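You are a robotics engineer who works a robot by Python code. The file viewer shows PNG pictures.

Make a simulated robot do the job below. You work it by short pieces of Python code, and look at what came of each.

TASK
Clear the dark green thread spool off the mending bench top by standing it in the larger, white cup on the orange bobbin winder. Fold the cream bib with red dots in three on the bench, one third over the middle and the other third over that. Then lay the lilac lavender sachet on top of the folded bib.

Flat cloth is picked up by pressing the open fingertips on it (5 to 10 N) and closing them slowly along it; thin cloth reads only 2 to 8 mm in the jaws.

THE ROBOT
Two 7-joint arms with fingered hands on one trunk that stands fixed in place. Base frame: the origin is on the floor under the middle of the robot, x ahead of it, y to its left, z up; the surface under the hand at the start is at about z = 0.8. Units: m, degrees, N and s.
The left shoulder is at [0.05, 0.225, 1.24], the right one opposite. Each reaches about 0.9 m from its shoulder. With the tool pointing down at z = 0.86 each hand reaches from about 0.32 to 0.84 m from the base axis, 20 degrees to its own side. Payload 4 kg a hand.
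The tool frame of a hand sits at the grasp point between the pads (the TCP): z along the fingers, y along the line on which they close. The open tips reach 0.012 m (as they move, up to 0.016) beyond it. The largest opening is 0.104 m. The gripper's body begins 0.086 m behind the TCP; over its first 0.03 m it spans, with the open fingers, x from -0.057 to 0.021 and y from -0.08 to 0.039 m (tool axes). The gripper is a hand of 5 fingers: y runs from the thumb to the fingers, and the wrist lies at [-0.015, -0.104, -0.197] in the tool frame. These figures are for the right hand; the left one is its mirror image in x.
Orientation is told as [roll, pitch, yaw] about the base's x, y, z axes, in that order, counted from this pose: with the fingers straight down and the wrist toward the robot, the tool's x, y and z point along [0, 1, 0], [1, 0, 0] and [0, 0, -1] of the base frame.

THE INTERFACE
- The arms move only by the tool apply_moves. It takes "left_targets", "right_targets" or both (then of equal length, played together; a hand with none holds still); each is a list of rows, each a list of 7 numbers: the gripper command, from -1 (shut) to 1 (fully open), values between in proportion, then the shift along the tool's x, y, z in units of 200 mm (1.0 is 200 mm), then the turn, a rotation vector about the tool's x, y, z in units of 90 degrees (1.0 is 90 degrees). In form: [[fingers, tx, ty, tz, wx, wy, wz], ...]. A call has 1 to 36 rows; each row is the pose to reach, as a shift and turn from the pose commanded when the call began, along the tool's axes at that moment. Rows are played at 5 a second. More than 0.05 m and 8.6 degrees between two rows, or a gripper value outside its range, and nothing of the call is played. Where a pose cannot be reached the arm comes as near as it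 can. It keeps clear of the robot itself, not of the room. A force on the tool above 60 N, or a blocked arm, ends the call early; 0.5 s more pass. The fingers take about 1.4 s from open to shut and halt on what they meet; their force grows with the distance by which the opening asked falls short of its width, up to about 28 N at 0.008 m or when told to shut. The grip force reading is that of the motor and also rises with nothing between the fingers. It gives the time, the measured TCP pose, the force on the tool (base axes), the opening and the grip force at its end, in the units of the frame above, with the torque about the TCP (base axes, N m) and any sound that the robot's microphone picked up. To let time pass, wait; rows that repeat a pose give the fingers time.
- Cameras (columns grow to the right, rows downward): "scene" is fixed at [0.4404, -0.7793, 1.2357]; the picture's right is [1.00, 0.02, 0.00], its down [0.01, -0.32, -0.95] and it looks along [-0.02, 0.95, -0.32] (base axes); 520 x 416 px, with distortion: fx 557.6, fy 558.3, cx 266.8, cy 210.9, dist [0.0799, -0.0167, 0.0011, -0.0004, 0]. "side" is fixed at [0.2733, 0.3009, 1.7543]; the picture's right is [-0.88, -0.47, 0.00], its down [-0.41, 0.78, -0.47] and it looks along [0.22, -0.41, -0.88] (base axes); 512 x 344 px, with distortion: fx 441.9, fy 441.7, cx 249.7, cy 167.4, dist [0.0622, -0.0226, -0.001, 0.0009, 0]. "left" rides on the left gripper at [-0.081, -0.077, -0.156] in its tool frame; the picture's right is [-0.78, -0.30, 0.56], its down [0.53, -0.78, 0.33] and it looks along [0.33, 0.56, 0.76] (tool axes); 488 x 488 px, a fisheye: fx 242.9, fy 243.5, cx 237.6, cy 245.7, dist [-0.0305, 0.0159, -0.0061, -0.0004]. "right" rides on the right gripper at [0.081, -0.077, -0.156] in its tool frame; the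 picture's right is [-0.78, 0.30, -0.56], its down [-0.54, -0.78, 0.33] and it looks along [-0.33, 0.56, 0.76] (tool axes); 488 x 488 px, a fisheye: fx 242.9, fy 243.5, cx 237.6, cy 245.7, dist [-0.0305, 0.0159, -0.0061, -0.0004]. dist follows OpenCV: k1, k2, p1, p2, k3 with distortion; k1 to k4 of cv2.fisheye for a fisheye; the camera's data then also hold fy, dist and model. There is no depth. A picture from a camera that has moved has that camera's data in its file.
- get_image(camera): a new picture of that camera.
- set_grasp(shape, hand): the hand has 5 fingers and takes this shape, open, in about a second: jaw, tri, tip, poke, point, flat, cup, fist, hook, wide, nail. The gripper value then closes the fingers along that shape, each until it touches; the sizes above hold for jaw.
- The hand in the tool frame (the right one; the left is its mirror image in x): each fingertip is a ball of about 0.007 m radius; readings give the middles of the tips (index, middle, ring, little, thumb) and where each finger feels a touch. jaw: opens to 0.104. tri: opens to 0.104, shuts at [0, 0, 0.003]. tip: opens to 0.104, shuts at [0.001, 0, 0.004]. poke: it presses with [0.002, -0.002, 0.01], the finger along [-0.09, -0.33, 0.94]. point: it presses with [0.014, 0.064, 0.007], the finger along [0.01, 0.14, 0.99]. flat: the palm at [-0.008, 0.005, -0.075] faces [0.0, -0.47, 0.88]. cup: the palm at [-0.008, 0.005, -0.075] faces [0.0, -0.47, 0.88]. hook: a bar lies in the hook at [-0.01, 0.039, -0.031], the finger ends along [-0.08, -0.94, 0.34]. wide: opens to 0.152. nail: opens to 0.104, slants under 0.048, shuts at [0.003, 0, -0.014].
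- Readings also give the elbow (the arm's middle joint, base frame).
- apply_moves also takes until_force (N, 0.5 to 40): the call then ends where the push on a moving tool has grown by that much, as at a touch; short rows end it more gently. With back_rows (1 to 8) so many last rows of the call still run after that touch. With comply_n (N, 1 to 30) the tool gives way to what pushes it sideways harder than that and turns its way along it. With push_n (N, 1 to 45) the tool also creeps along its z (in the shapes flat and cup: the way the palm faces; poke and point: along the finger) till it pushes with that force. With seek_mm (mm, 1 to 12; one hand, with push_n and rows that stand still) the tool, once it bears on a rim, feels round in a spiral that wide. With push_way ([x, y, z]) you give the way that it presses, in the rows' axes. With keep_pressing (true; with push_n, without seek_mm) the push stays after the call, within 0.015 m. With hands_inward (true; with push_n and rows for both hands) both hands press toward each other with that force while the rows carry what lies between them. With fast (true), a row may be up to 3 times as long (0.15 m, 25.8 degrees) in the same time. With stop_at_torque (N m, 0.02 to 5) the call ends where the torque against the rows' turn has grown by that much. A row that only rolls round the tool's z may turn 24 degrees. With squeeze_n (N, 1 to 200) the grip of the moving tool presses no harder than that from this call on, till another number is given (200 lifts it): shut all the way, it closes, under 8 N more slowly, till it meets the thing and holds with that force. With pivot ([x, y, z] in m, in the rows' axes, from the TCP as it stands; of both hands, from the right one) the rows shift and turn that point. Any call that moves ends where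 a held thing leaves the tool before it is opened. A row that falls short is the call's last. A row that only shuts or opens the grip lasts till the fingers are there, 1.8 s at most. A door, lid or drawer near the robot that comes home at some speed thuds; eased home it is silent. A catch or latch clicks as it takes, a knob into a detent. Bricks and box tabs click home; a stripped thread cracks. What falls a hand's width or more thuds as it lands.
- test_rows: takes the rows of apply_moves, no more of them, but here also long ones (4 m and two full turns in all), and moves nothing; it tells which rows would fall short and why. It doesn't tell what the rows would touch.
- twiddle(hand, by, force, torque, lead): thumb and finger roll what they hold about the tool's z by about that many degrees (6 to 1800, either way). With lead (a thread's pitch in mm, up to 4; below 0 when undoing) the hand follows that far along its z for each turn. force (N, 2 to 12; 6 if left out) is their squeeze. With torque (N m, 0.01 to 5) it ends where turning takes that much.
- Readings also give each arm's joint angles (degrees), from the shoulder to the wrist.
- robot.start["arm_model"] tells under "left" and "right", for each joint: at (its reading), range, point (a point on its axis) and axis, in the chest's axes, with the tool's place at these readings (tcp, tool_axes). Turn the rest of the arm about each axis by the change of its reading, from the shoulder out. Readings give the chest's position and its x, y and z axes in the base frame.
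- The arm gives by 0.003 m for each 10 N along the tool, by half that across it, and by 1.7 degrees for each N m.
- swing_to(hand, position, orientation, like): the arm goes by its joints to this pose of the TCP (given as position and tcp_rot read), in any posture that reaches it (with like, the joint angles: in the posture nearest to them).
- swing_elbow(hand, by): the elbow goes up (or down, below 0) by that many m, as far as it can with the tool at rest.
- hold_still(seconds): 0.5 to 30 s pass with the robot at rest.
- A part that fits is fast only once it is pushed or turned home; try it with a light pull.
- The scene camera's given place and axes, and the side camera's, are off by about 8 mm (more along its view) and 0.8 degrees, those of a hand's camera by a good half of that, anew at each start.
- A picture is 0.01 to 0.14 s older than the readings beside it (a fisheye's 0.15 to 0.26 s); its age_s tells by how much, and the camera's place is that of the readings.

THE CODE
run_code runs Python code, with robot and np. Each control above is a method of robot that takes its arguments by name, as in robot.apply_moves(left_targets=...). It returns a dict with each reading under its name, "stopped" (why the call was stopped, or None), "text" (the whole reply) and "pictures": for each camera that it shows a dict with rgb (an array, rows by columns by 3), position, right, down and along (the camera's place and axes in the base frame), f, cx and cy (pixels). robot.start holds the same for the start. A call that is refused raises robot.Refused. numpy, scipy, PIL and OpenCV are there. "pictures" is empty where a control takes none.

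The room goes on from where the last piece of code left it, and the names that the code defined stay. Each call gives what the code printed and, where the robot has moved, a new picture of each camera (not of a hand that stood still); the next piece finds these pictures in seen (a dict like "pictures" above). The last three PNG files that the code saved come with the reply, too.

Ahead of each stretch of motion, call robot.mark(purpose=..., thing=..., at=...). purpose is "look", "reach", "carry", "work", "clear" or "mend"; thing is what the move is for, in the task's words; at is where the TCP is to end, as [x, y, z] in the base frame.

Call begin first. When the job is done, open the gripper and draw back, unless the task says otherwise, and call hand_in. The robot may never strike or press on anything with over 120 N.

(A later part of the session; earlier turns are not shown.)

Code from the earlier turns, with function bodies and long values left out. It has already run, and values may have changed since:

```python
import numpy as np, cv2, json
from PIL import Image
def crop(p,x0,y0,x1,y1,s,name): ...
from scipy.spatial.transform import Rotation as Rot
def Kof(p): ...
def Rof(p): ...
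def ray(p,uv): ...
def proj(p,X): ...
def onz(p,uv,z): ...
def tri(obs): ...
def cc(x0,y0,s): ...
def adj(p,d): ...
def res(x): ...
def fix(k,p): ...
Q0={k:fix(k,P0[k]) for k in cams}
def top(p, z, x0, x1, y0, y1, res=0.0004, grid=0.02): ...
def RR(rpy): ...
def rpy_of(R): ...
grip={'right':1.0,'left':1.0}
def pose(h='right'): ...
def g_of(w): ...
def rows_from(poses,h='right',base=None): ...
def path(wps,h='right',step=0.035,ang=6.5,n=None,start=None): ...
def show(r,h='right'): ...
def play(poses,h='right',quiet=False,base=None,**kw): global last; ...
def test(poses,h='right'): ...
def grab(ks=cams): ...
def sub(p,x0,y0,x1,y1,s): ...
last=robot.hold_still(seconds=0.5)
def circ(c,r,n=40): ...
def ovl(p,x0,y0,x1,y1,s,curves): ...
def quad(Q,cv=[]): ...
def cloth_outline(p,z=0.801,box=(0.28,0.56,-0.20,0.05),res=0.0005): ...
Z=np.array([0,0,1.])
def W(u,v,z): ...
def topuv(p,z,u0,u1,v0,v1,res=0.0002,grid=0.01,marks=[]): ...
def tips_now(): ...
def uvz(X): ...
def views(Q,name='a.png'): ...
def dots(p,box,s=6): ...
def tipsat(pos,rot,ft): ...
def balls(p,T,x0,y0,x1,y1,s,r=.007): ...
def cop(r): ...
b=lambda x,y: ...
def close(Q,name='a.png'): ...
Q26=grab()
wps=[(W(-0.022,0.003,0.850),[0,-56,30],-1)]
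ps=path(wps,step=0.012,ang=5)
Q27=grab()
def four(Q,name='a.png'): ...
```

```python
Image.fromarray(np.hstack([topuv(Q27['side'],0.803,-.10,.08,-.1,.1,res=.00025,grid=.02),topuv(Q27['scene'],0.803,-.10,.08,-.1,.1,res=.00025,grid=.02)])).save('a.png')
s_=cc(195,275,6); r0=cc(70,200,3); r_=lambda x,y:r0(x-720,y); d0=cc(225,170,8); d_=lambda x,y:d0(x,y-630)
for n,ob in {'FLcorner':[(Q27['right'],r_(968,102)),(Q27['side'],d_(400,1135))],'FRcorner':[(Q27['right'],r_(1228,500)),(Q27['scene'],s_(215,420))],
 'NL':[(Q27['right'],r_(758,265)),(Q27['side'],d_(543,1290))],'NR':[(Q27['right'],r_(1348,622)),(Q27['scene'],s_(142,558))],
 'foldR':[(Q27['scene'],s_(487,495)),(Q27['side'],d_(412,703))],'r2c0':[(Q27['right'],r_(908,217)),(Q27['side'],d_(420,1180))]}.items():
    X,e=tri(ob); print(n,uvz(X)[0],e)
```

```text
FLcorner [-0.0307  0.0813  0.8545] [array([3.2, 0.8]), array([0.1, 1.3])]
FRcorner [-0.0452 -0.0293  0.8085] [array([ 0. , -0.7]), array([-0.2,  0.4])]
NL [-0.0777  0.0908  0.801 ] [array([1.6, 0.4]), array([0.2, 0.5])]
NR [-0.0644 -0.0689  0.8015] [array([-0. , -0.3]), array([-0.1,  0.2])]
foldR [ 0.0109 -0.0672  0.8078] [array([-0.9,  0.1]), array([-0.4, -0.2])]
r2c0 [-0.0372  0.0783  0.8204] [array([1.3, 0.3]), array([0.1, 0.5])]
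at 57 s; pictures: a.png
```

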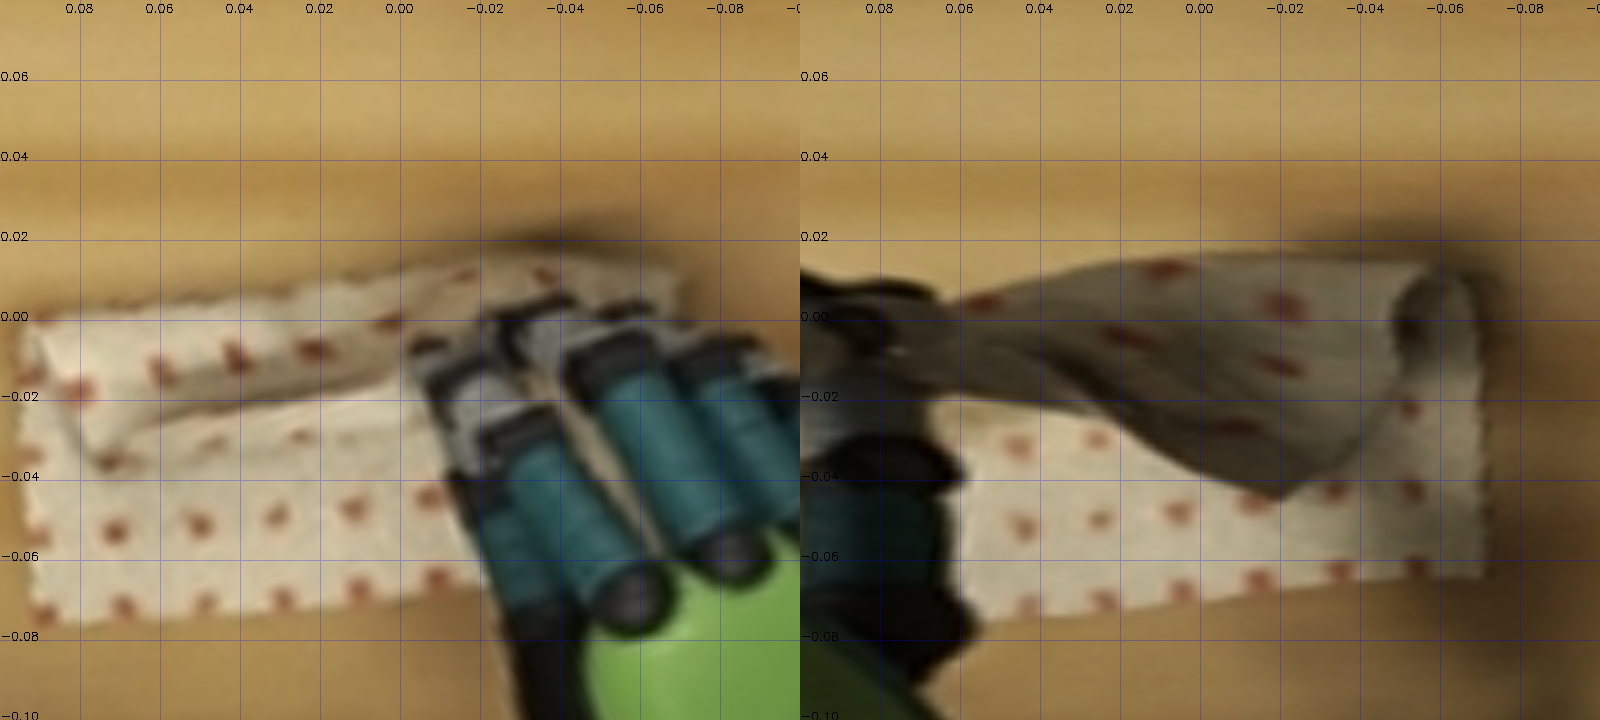

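```python
p,R=pose()
Rn=Rot.from_euler('z',12,degrees=True).as_matrix()@R@Rot.from_euler('z',-25,degrees=True).as_matrix()
tg=p+0.006*Z
print(rpy_of(Rn))
for n,x in {'cam':[0.081,-0.077,-0.156],'wrist':[-0.015,-0.104,-0.197],'b1':[0.021,-0.08,-0.086],'b2':[-0.057,-0.08,-0.116]}.items(): print(n,tg+Rn@np.array(x))
ps=path([(tg,Rn,-1)],step=0.012,ang=5); test(ps)
robot.mark(purpose='work',thing='cream bib with red dots',at=tg.tolist())
r=play(ps)
Q28=grab(); four(Q28)
```

```text
[-31.6799 -48.6626  81.4803]
cam [ 0.2244 -0.1669  0.8596]
wrist [ 0.2718 -0.2568  0.8956]
b1 [ 0.3141 -0.1611  0.8388]
b2 [ 0.3568 -0.2179  0.8827]
every row is in reach
right fingertips at the last pose, as now bent (base frame): [[0.388, -0.06, 0.86], [0.402, -0.068, 0.867], [0.412, -0.081, 0.871], [0.417, -0.095, 0.885], [0.391, -0.074, 0.853]]
t 58.9 stopped None
  position [0.3912, -0.0705, 0.8579]
  tcp_rot [-32.0, -48.7, 81.8]
  contact_force [-0.2, 0.5, -0.4]
  moment [-0.01, 0.03, -0.02]
  gripper_width 0.0074
  grip_force 8.5
  fingertips [[0.0065, 0.0088, 0.0034], [-0.011, 0.0103, 0.0032], [-0.0276, 0.0058, 0.0], [-0.0432, 0.0079, -0.0121], [0.0003, -0.0055, 0.0014]]
  joint angles [50.3, 56.5, -111.9, 112.6, -107.0, -41.1, 132.9]
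  elbow [0.2067, -0.5074, 1.1024]
at 59 s; pictures: scene, right, side, a.png
```

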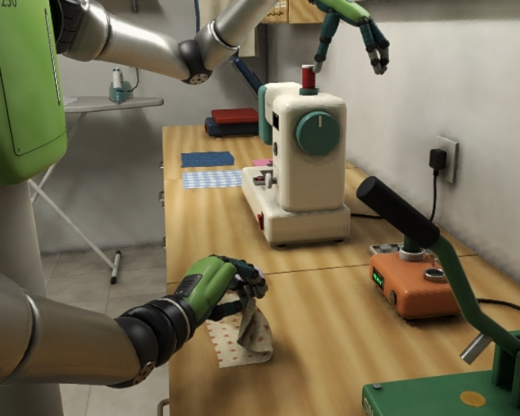

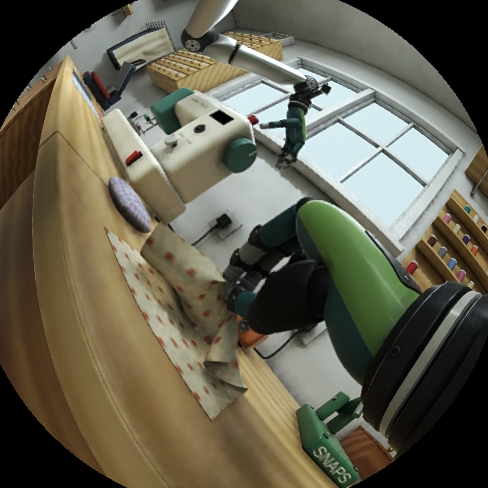

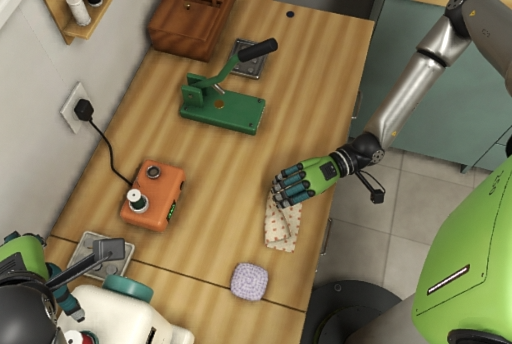

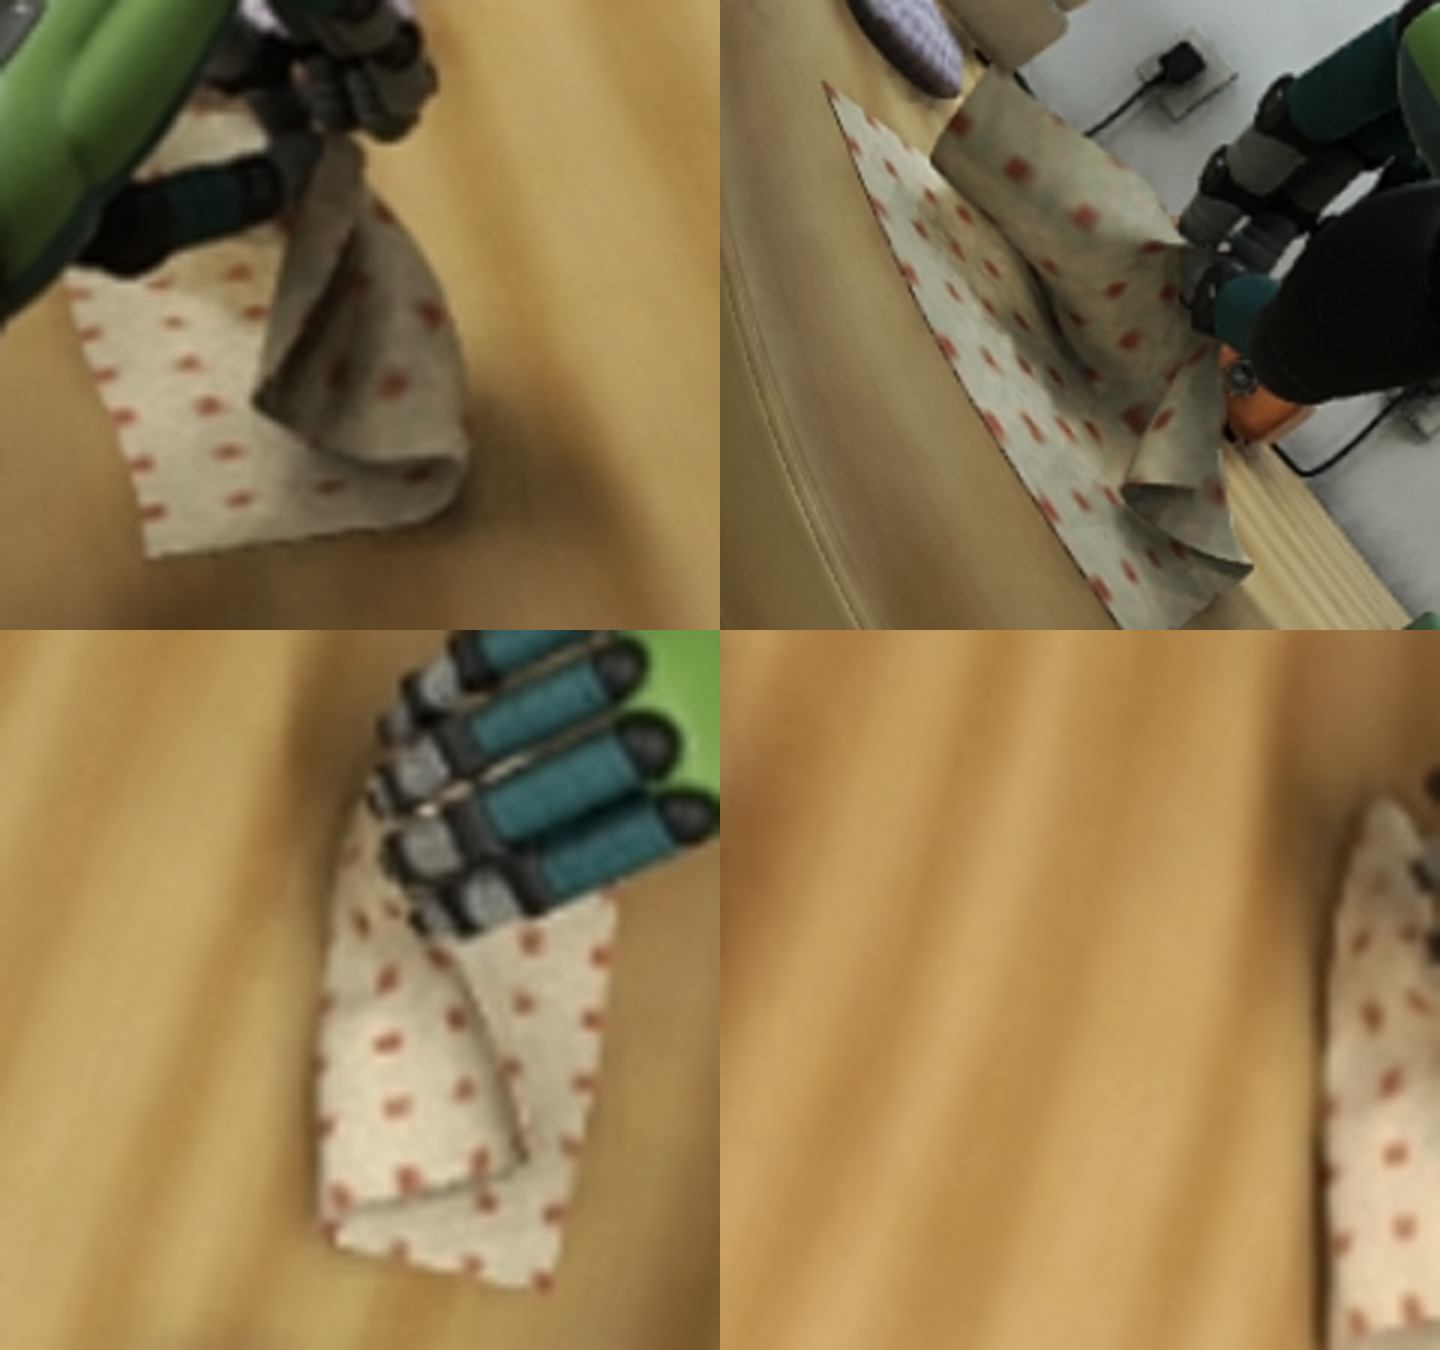

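```python
p,R=pose()
def RT(pitch,yaw,roll): return RR([0,pitch,yaw])@Rot.from_euler('z',roll,degrees=True).as_matrix()
wps=[(W(-0.008,0.008,0.841),RT(-52,36,-17),-1),(W(0.008,0.012,0.824),RT(-44,28,-8),-1)]
for tg,Rn,_ in wps:
    print([(n,(tg+Rn@np.array(x)).round(3).tolist()) for n,x in {'cam':[0.081,-0.077,-0.156],'wrist':[-0.015,-0.104,-0.197],'b1':[0.021,-0.08,-0.086],'b2':[-0.057,-0.08,-0.086],'thumb':[0,-0.035,-0.045]}.items()])
ps=path(wps,step=0.009,ang=5); test(ps)
robot.mark(purpose='work',thing='cream bib with red dots',at=wps[-1][0].tolist())
r=play(ps); print(uvz(tips_now()))
Q29=grab(); four(Q29)
```

```text
[('cam', [0.223, -0.128, 0.86]), ('wrist', [0.257, -0.227, 0.887]), ('b1', [0.31, -0.137, 0.829]), ('b2', [0.365, -0.189, 0.847]), ('thumb', [0.364, -0.106, 0.842])]
[('cam', [0.235, -0.077, 0.875]), ('wrist', [0.248, -0.183, 0.896]), ('b1', [0.309, -0.106, 0.829]), ('b2', [0.353, -0.17, 0.836]), ('thumb', [0.371, -0.089, 0.832])]
every row is in reach
right fingertips at the last pose, as now bent (base frame): [[0.422, -0.049, 0.827], [0.432, -0.062, 0.829], [0.436, -0.078, 0.83], [0.439, -0.095, 0.842], [0.416, -0.061, 0.819]]
t 61.0 stopped None
  position [0.4188, -0.0599, 0.8229]
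  tcp_rot [-7.4, -43.4, 39.0]
  contact_force [0.5, -0.2, -0.3]
  moment [-0.01, 0.02, 0.03]
  gripper_width 0.0073
  grip_force 7.4
  fingertips [[0.0065, 0.0088, 0.0034], [-0.011, 0.0103, 0.0032], [-0.0276, 0.0058, 0.0], [-0.0432, 0.0079, -0.0121], [0.0003, -0.0055, 0.0014]]
  joint angles [39.8, 48.6, -102.3, 115.1, -64.8, -50.7, 108.9]
  elbow [0.2051, -0.4746, 1.0506]
[[ 0.0128  0.0203  0.8259]
 [ 0.0209  0.005   0.8287]
 [ 0.0229 -0.0124  0.8295]
 [ 0.0229 -0.0285  0.8411]
 [ 0.0051  0.009   0.8181]]
at 61 s; pictures: scene, right, side, a.png
```

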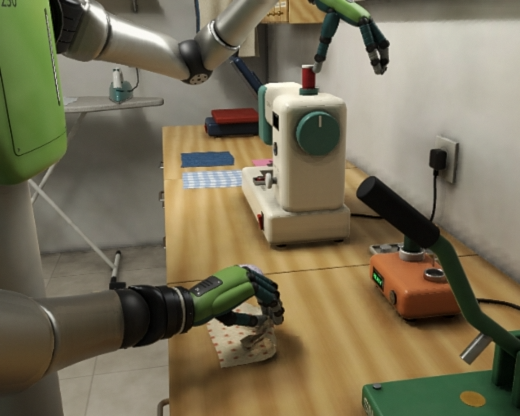

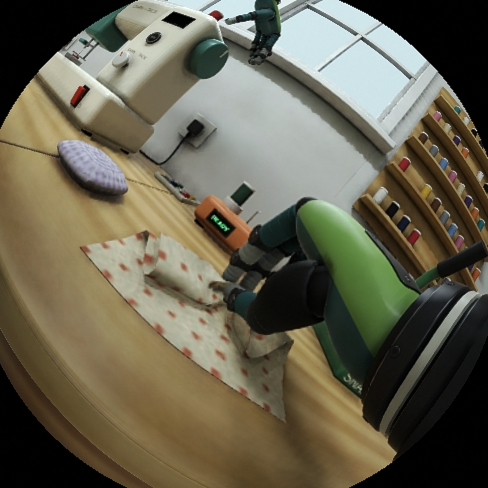

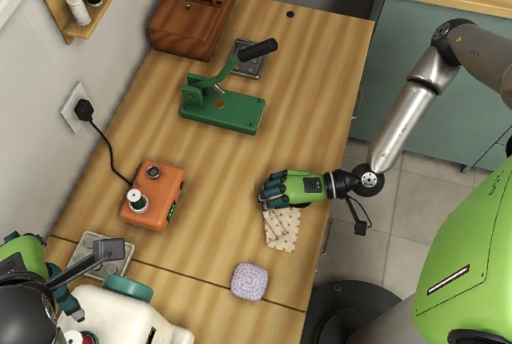

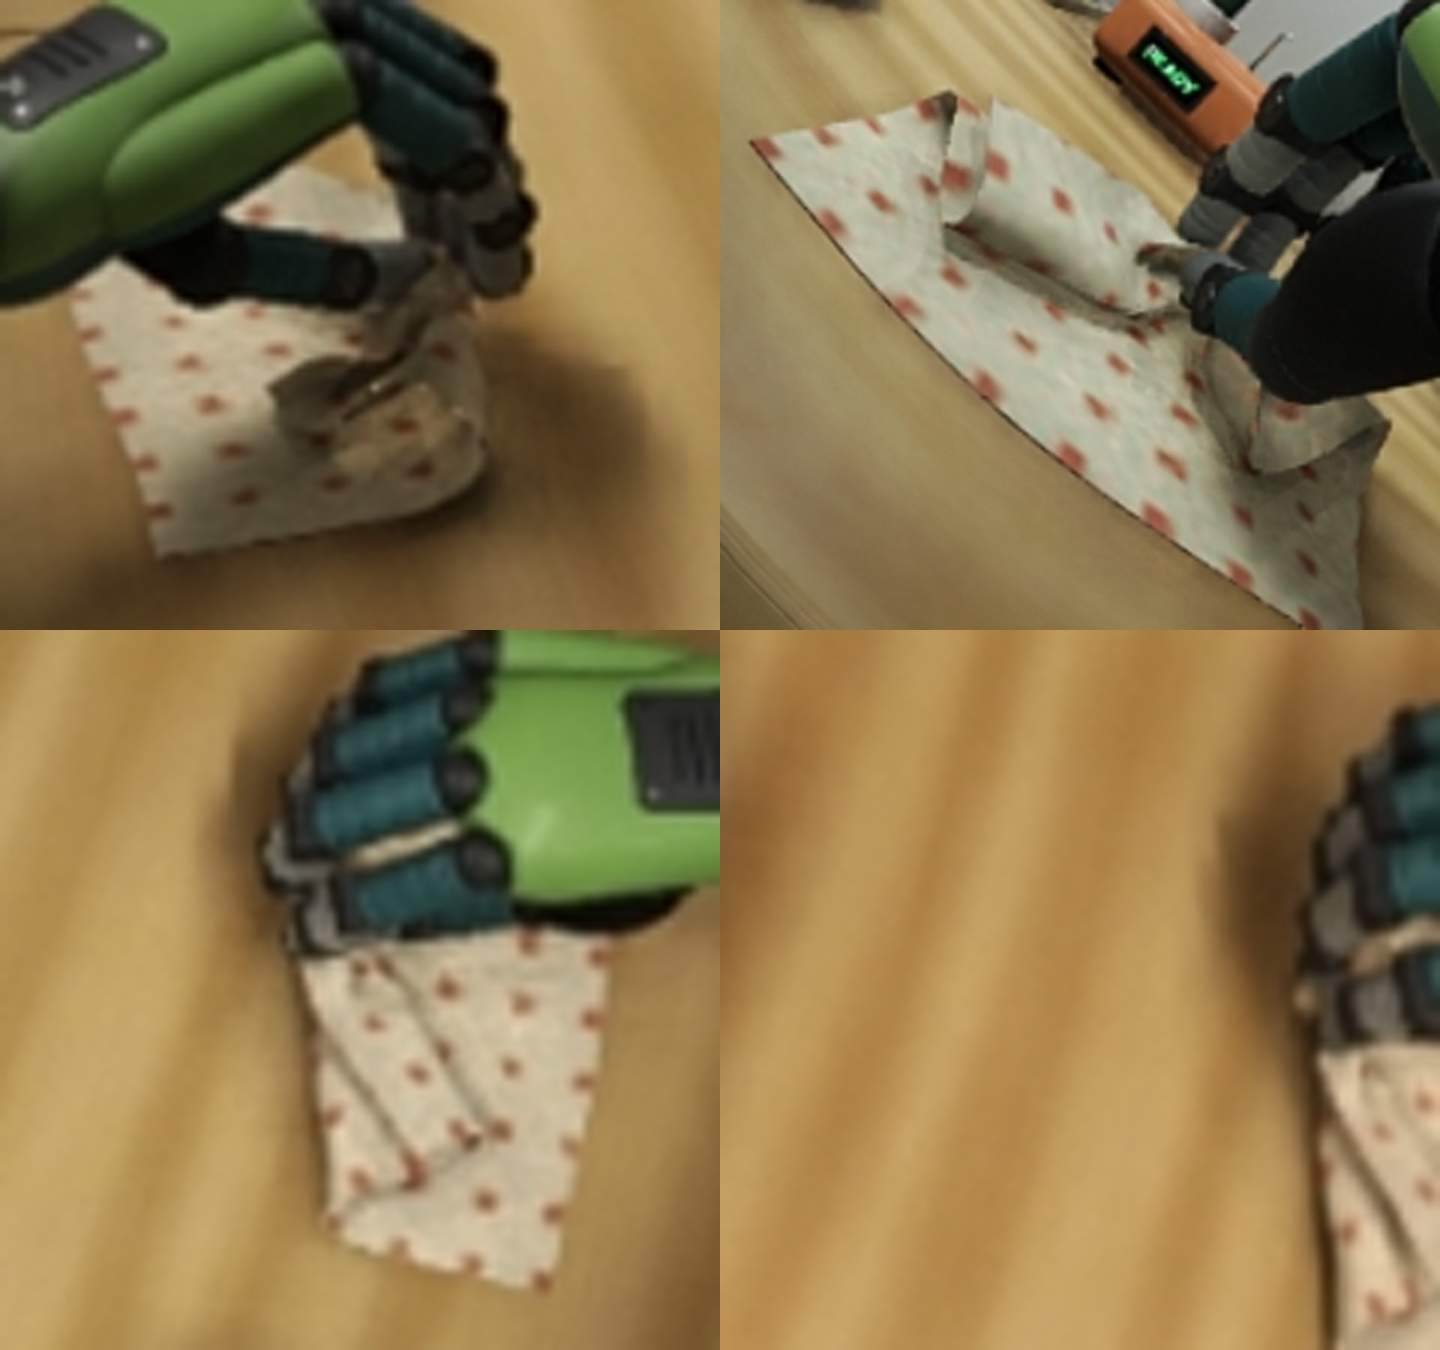

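```python
Q30=grab()
Image.fromarray(sub(Q30['right'],70,210,310,430,5)).save('b.png')
Image.fromarray(sub(Q30['scene'],200,285,300,375,11)).save('a.png')
Image.fromarray(topuv(Q30['side'],0.803,-.10,.08,-.1,.1,res=.00025,grid=.02,marks=tips_now())).save('c.png')
```

```text
at 61 s; pictures: b.png, a.png, c.png
```

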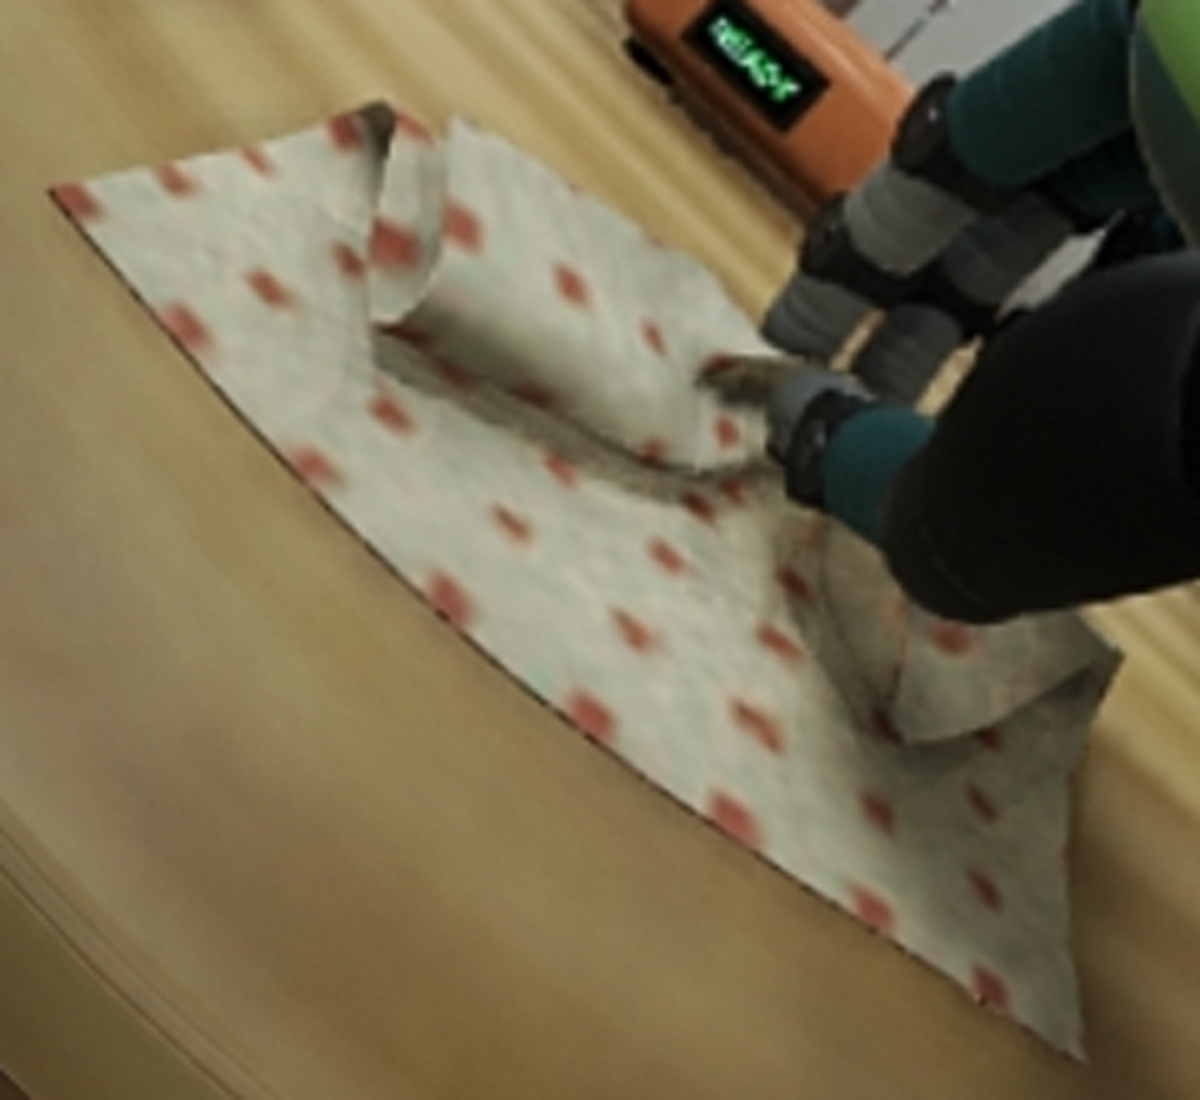

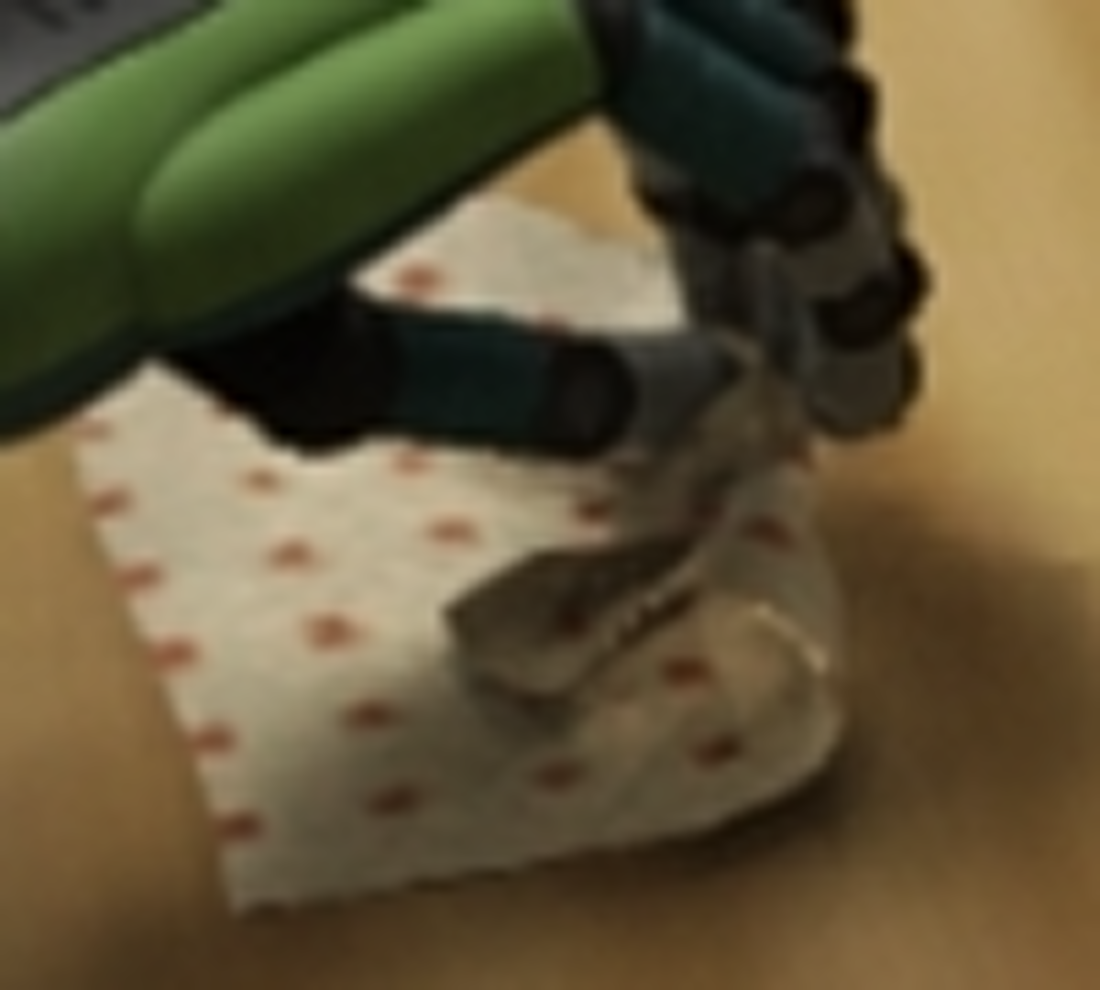

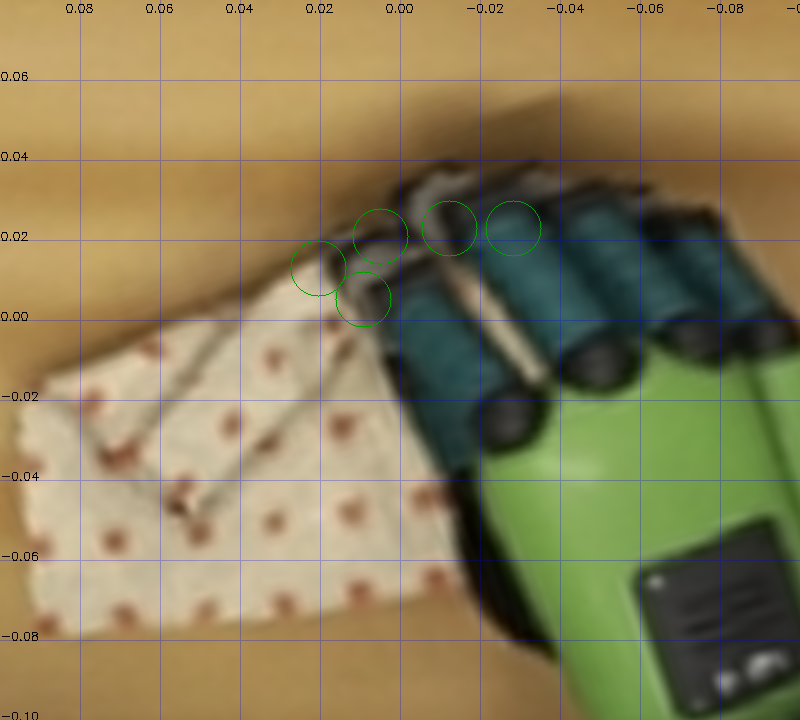

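```python
wps=[(W(0.028,0.008,0.850),RT(-46,20,-4),-1),(W(0.056,0.006,0.852),RT(-46,12,0),-1)]
ps=path(wps,step=0.011,ang=5); test(ps)
robot.mark(purpose='mend',thing='cream bib with red dots',at=wps[-1][0].tolist())
r=play(ps); print(uvz(tips_now()))
Q31=grab()
def four(Q,name='a.png'):
    Image.fromarray(np.vstack([np.hstack([sub(Q['scene'],200,275,320,380,6),sub(Q['right'],70,200,310,410,3)]),np.hstack([sub(Q['side'],220,170,310,260,8),sub(Q['left'],398,170,488,260,8)])])).save(name)
four(Q31)
```

```text
every row is in reach
right fingertips at the last pose, as now bent (base frame): [[0.473, -0.048, 0.857], [0.478, -0.065, 0.858], [0.476, -0.081, 0.857], [0.472, -0.098, 0.867], [0.464, -0.056, 0.848]]
t 63.4 stopped None
  position [0.4665, -0.054, 0.8516]
  tcp_rot [0.1, -46.2, 11.7]
  contact_force [-0.2, -0.1, 0.4]
  moment [-0.01, -0.02, -0.01]
  gripper_width 0.0073
  grip_force 7.8
  fingertips [[0.0065, 0.0088, 0.0034], [-0.011, 0.0103, 0.0032], [-0.0276, 0.0058, 0.0], [-0.0432, 0.0079, -0.0121], [0.0003, -0.0055, 0.0014]]
  joint angles [36.6, 38.5, -94.8, 114.1, -52.5, -72.0, 102.7]
  elbow [0.2222, -0.4284, 1.0115]
[[ 0.064   0.0157  0.8556]
 [ 0.0657 -0.0018  0.8568]
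 [ 0.0611 -0.0186  0.8558]
 [ 0.0546 -0.0345  0.8656]
 [ 0.053   0.009   0.8467]]
at 63 s; pictures: scene, right, side, a.png
```

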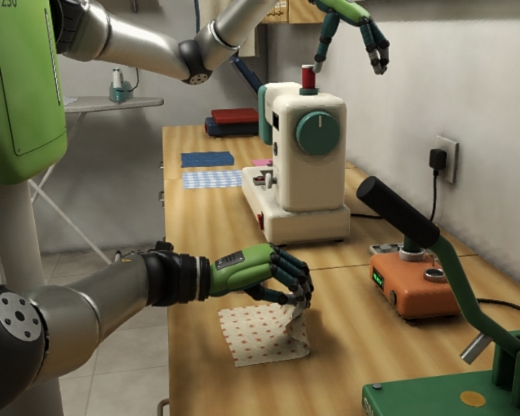

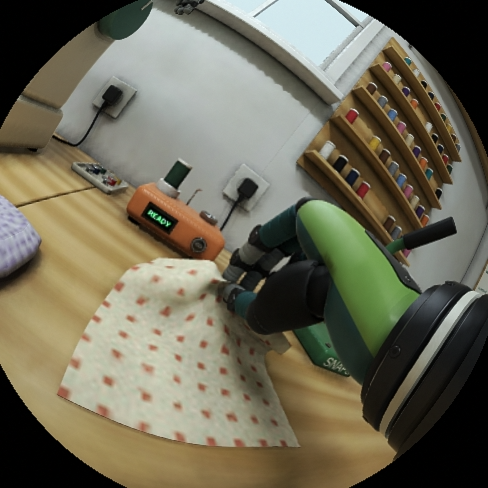

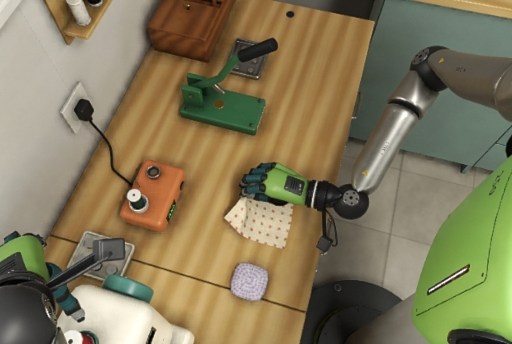

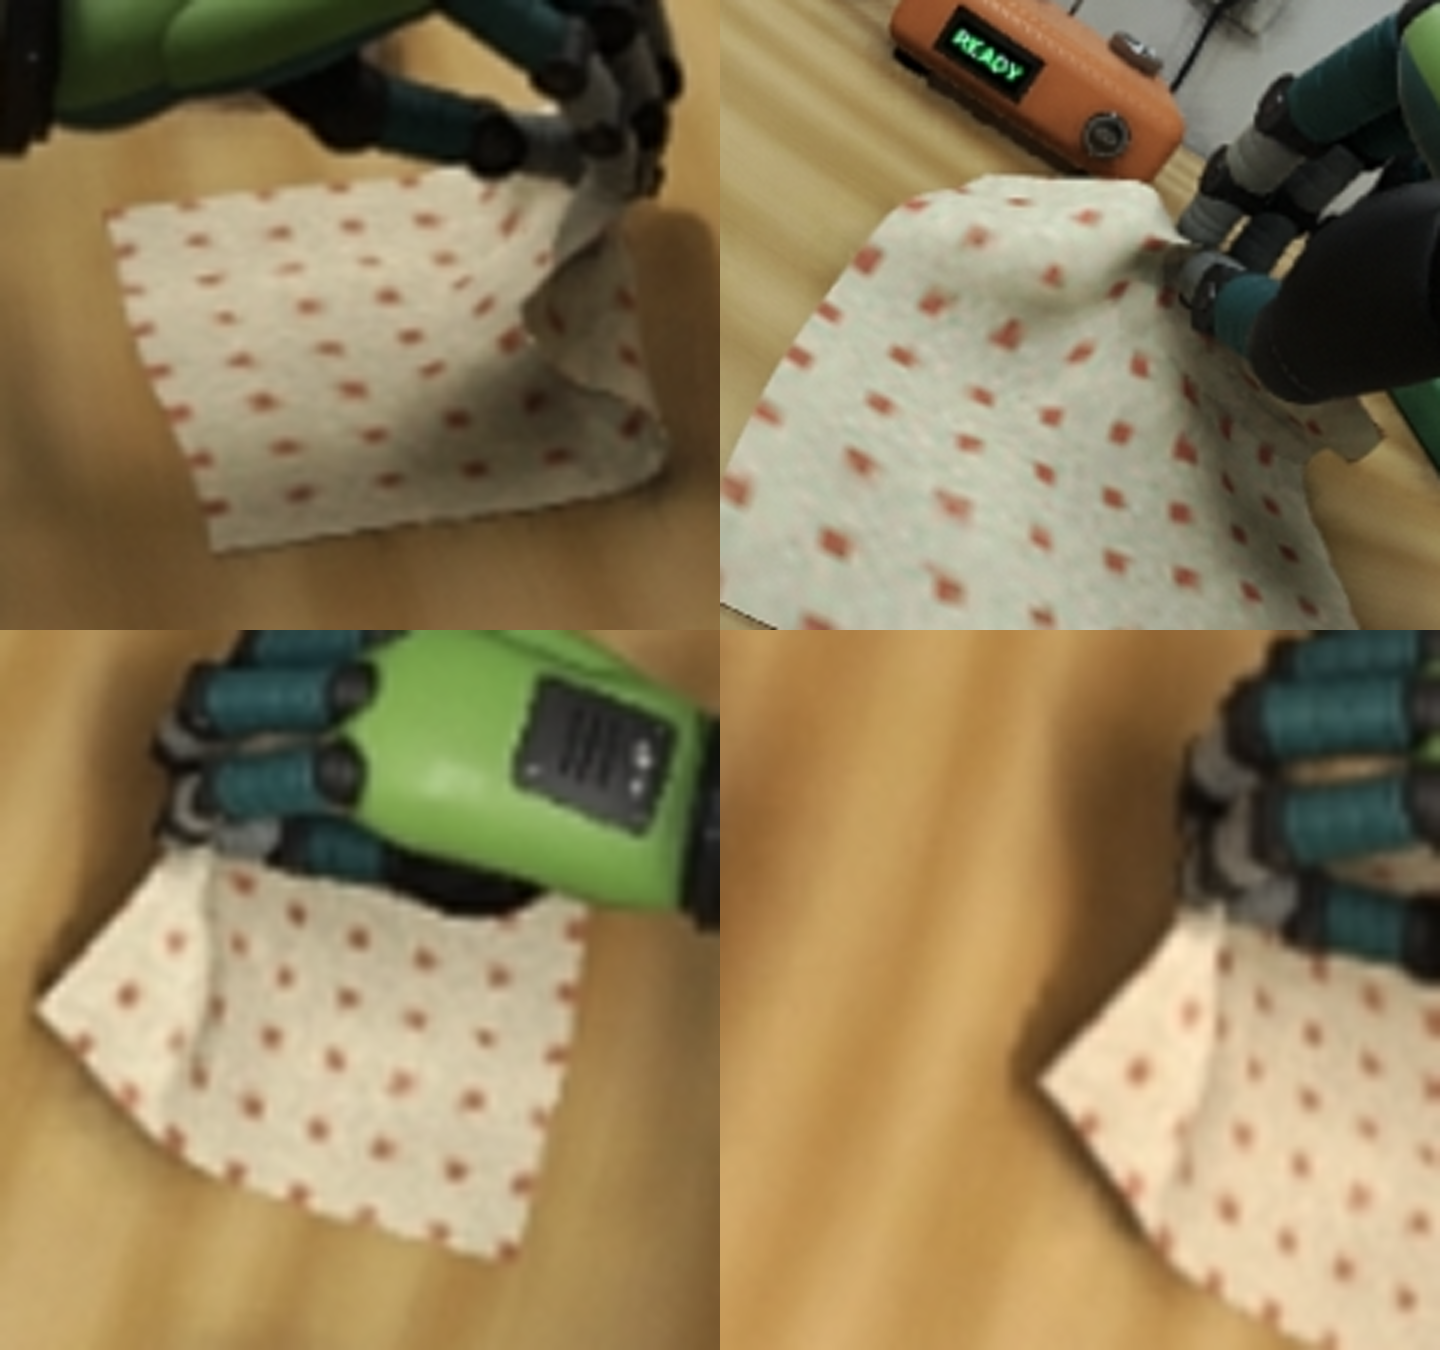

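```python
Image.fromarray(np.hstack([topuv(Q31['side'],0.801,-.08,.12,-.1,.1,res=.00025,grid=.02,marks=tips_now()),topuv(Q31['scene'],0.801,-.08,.12,-.1,.1,res=.00025,grid=.02)])).save('a.png')
s_=cc(200,275,6); r0=cc(70,200,3); r_=lambda x,y:r0(x-720,y); d0=cc(220,170,8); d_=lambda x,y:d0(x,y-630); l0=cc(398,170,8); l_=lambda x,y:l0(x-720,y-630)
for n,ob in {'FLcorner':[(Q31['left'],l_(1036,1082)),(Q31['side'],d_(36,1010))],
 'r1c0':[(Q31['left'],l_(1086,1127)),(Q31['side'],d_(83,1044)),(Q31['right'],r_(962,190))],
 'r2c0':[(Q31['left'],l_(1133,1190)),(Q31['side'],d_(127,1094)),(Q31['right'],r_(913,204))],
 'r1c1':[(Q31['left'],l_(1138,1071)),(Q31['side'],d_(127,995)),(Q31['right'],r_(1019,202))],
 'r1c2':[(Q31['left'],l_(1189,1012)),(Q31['side'],d_(176,940)),(Q31['right'],r_(1086,216))],
 'r3c0':[(Q31['left'],l_(1163,1238)),(Q31['side'],d_(173,1138)),(Q31['right'],r_(867,260))],
 'NL':[(Q31['scene'],s_(105,210)),(Q31['side'],d_(517,1262))]}.items():
    X,e=tri(ob); print(n,uvz(X)[0],e)
print(uvz(onz(Q31['scene'],s_(214,551),.8005)))
```

```text
FLcorner [0.0911 0.0671 0.8167] [array([-0., -0.]), array([0., 0.])]
r1c0 [0.0741 0.0764 0.8267] [array([ 0.4, -0.5]), array([-0.4,  0.2]), array([-0.7,  0.2])]
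r2c0 [0.0572 0.0854 0.8232] [array([ 0. , -0.4]), array([-0. ,  0.5]), array([0.3, 0.1])]
r1c1 [0.0655 0.0619 0.8366] [array([ 0.2, -0.2]), array([-0.2,  0. ]), array([-0.5,  0.1])]
r1c2 [0.0567 0.0463 0.8466] [array([ 0.3, -0.3]), array([-0.3,  0.2]), array([-0.2,  0.2])]
r3c0 [0.0432 0.0881 0.8093] [array([0.1, 0. ]), array([-0.1,  0.1]), array([0.3, 0.1])]
NL [-0.0572  0.0878  0.8001] [array([-0.2,  0. ]), array([-0.1, -0.1])]
[[-0.042  -0.0683  0.8005]]
at 63 s; pictures: a.png
```

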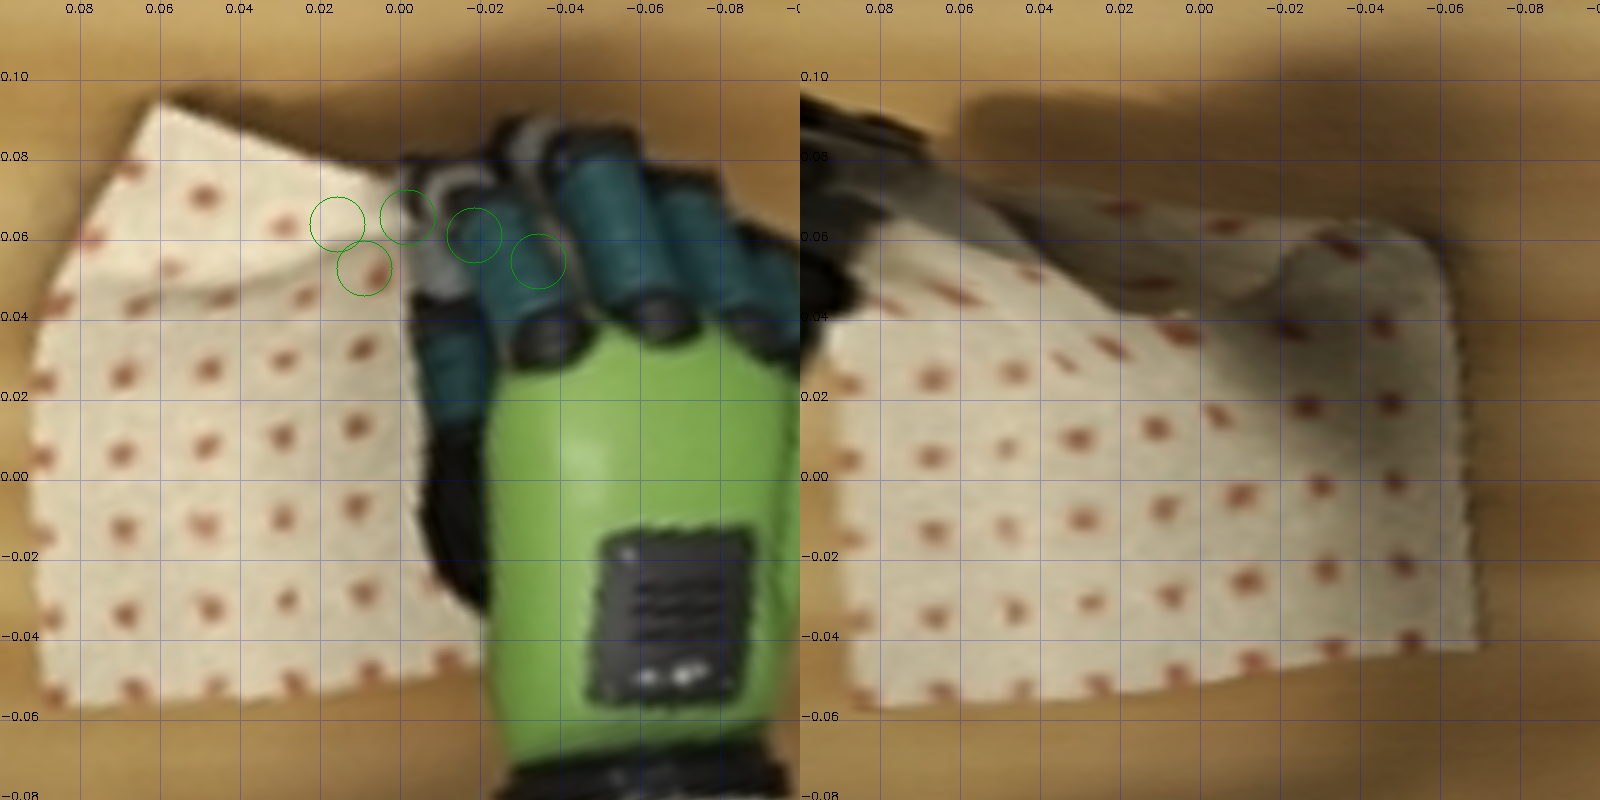

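```python
def play2(pl,pr,quiet=False,**kw):
    global last
    r=robot.apply_moves(left_targets=rows_from(pl,'left'),right_targets=rows_from(pr,'right'),**kw); last=r
    grip['left']=pl[-1][2]; grip['right']=pr[-1][2]
    if not quiet: show(r,'left'); show(r,'right')
    return r
def tipsL():
    p,R=pose('left'); return np.array(last['left_fingertips'])@R.T+p
TL=W(0.098,0.070,0.872)
wl=[([0.555,0.17,1.145],[0,2,-15],0.6),([0.515,0.06,1.04],[0,7,-3],0.1),(TL,[0,12,6],g_of(0.04))]
pl=path(wl,'left',step=0.035); print(len(pl),TL)
pr=path([(W(0.040,0.014,0.850),RT(-50,24,0),-1)],n=len(pl))
print(robot.test_rows(left_targets=rows_from(pl,'left'),right_targets=rows_from(pr))['text'])
# sewing machine outline
for n,ob in {'top front':[(Q0['scene'],(281,101)),(Q0['left'],(322,447))],'wheel front':[(Q0['scene'],(296,132)),(Q0['left'],(378,328))]}.items(): print(n,tri(ob))
```

```text
18 [0.4986 0.0131 0.872 ]
every row is in reach
left fingertips at the last pose, as now bent (base frame): [[0.555, 0.012, 0.858], [0.554, 0.029, 0.856], [0.554, 0.046, 0.86], [0.553, 0.061, 0.879], [0.441, 0.006, 0.883]]
right fingertips at the last pose, as now bent (base frame): [[0.455, -0.044, 0.856], [0.462, -0.059, 0.857], [0.464, -0.076, 0.856], [0.464, -0.094, 0.865], [0.448, -0.054, 0.847]]
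top front (array([0.4401, 0.3564, 1.0776]), [array([-4.4, -0.8]), array([-5.2, -6.7])])
wheel front (array([0.4762, 0.2446, 1.0347]), [array([ 0.6, -0. ]), array([0.7, 0.6])])
at 64 s; pictures: scene, side
```

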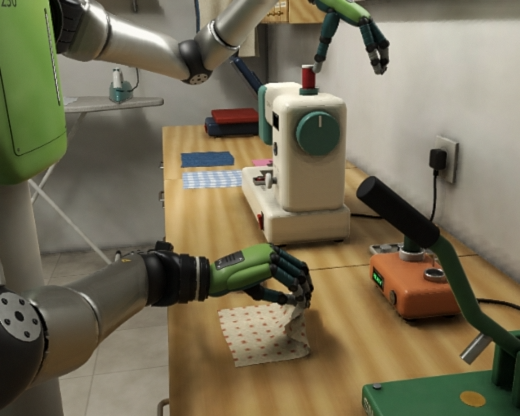

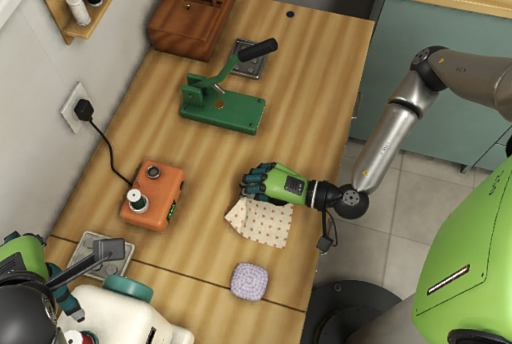

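```python
robot.mark(purpose='reach',thing='cream bib with red dots',at=TL.tolist())
r=play2(pl,pr); print(uvz(tipsL()))
Q32=grab()
def four(Q,name='a.png'):
    Image.fromarray(np.vstack([np.hstack([sub(Q['scene'],210,270,360,375,6)[:,:840],sub(Q['right'],70,200,310,410,3)]),np.hstack([sub(Q['side'],200,170,305,260,8),sub(Q['left'],180,200,420,440,3)])])).save(name)
four(Q32)
```

```text
t 68.1 stopped None
  position [0.4974, 0.0124, 0.8733]
  tcp_rot [-0.3, 12.1, 5.9]
  contact_force [0.3, 0.6, -0.6]
  moment [-0.02, 0.01, 0.01]
  gripper_width 0.0411
  grip_force 0.1
  fingertips [[-0.0058, 0.0282, 0.0049], [0.0116, 0.0267, 0.0042], [0.0273, 0.0282, 0.0001], [0.0426, 0.0302, -0.0116], [-0.0004, -0.0282, 0.0029]]
  joint angles [52.6, 20.2, -71.0, 101.3, 32.1, -93.8, 75.3]
  elbow [0.3222, 0.3275, 1.043]
t 68.1 stopped None
  position [0.448, -0.0521, 0.8512]
  tcp_rot [0.0, -49.7, 24.2]
  contact_force [0.6, -0.9, 0.2]
  moment [0.03, 0.01, -0.02]
  gripper_width 0.0073
  grip_force 8.2
  fingertips [[0.0065, 0.0088, 0.0034], [-0.011, 0.0103, 0.0032], [-0.0276, 0.0058, 0.0], [-0.0432, 0.0079, -0.0121], [0.0003, -0.0055, 0.0014]]
  joint angles [38.0, 44.3, -98.3, 113.9, -63.8, -60.1, 111.8]
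  elbow [0.2116, -0.4556, 1.0314]
[[0.1229 0.0623 0.8626]
 [0.1225 0.0797 0.8635]
 [0.1256 0.0953 0.8672]
 [0.1308 0.1104 0.8781]
 [0.0685 0.0706 0.8764]]
at 68 s; pictures: scene, right, left, side, a.png
```

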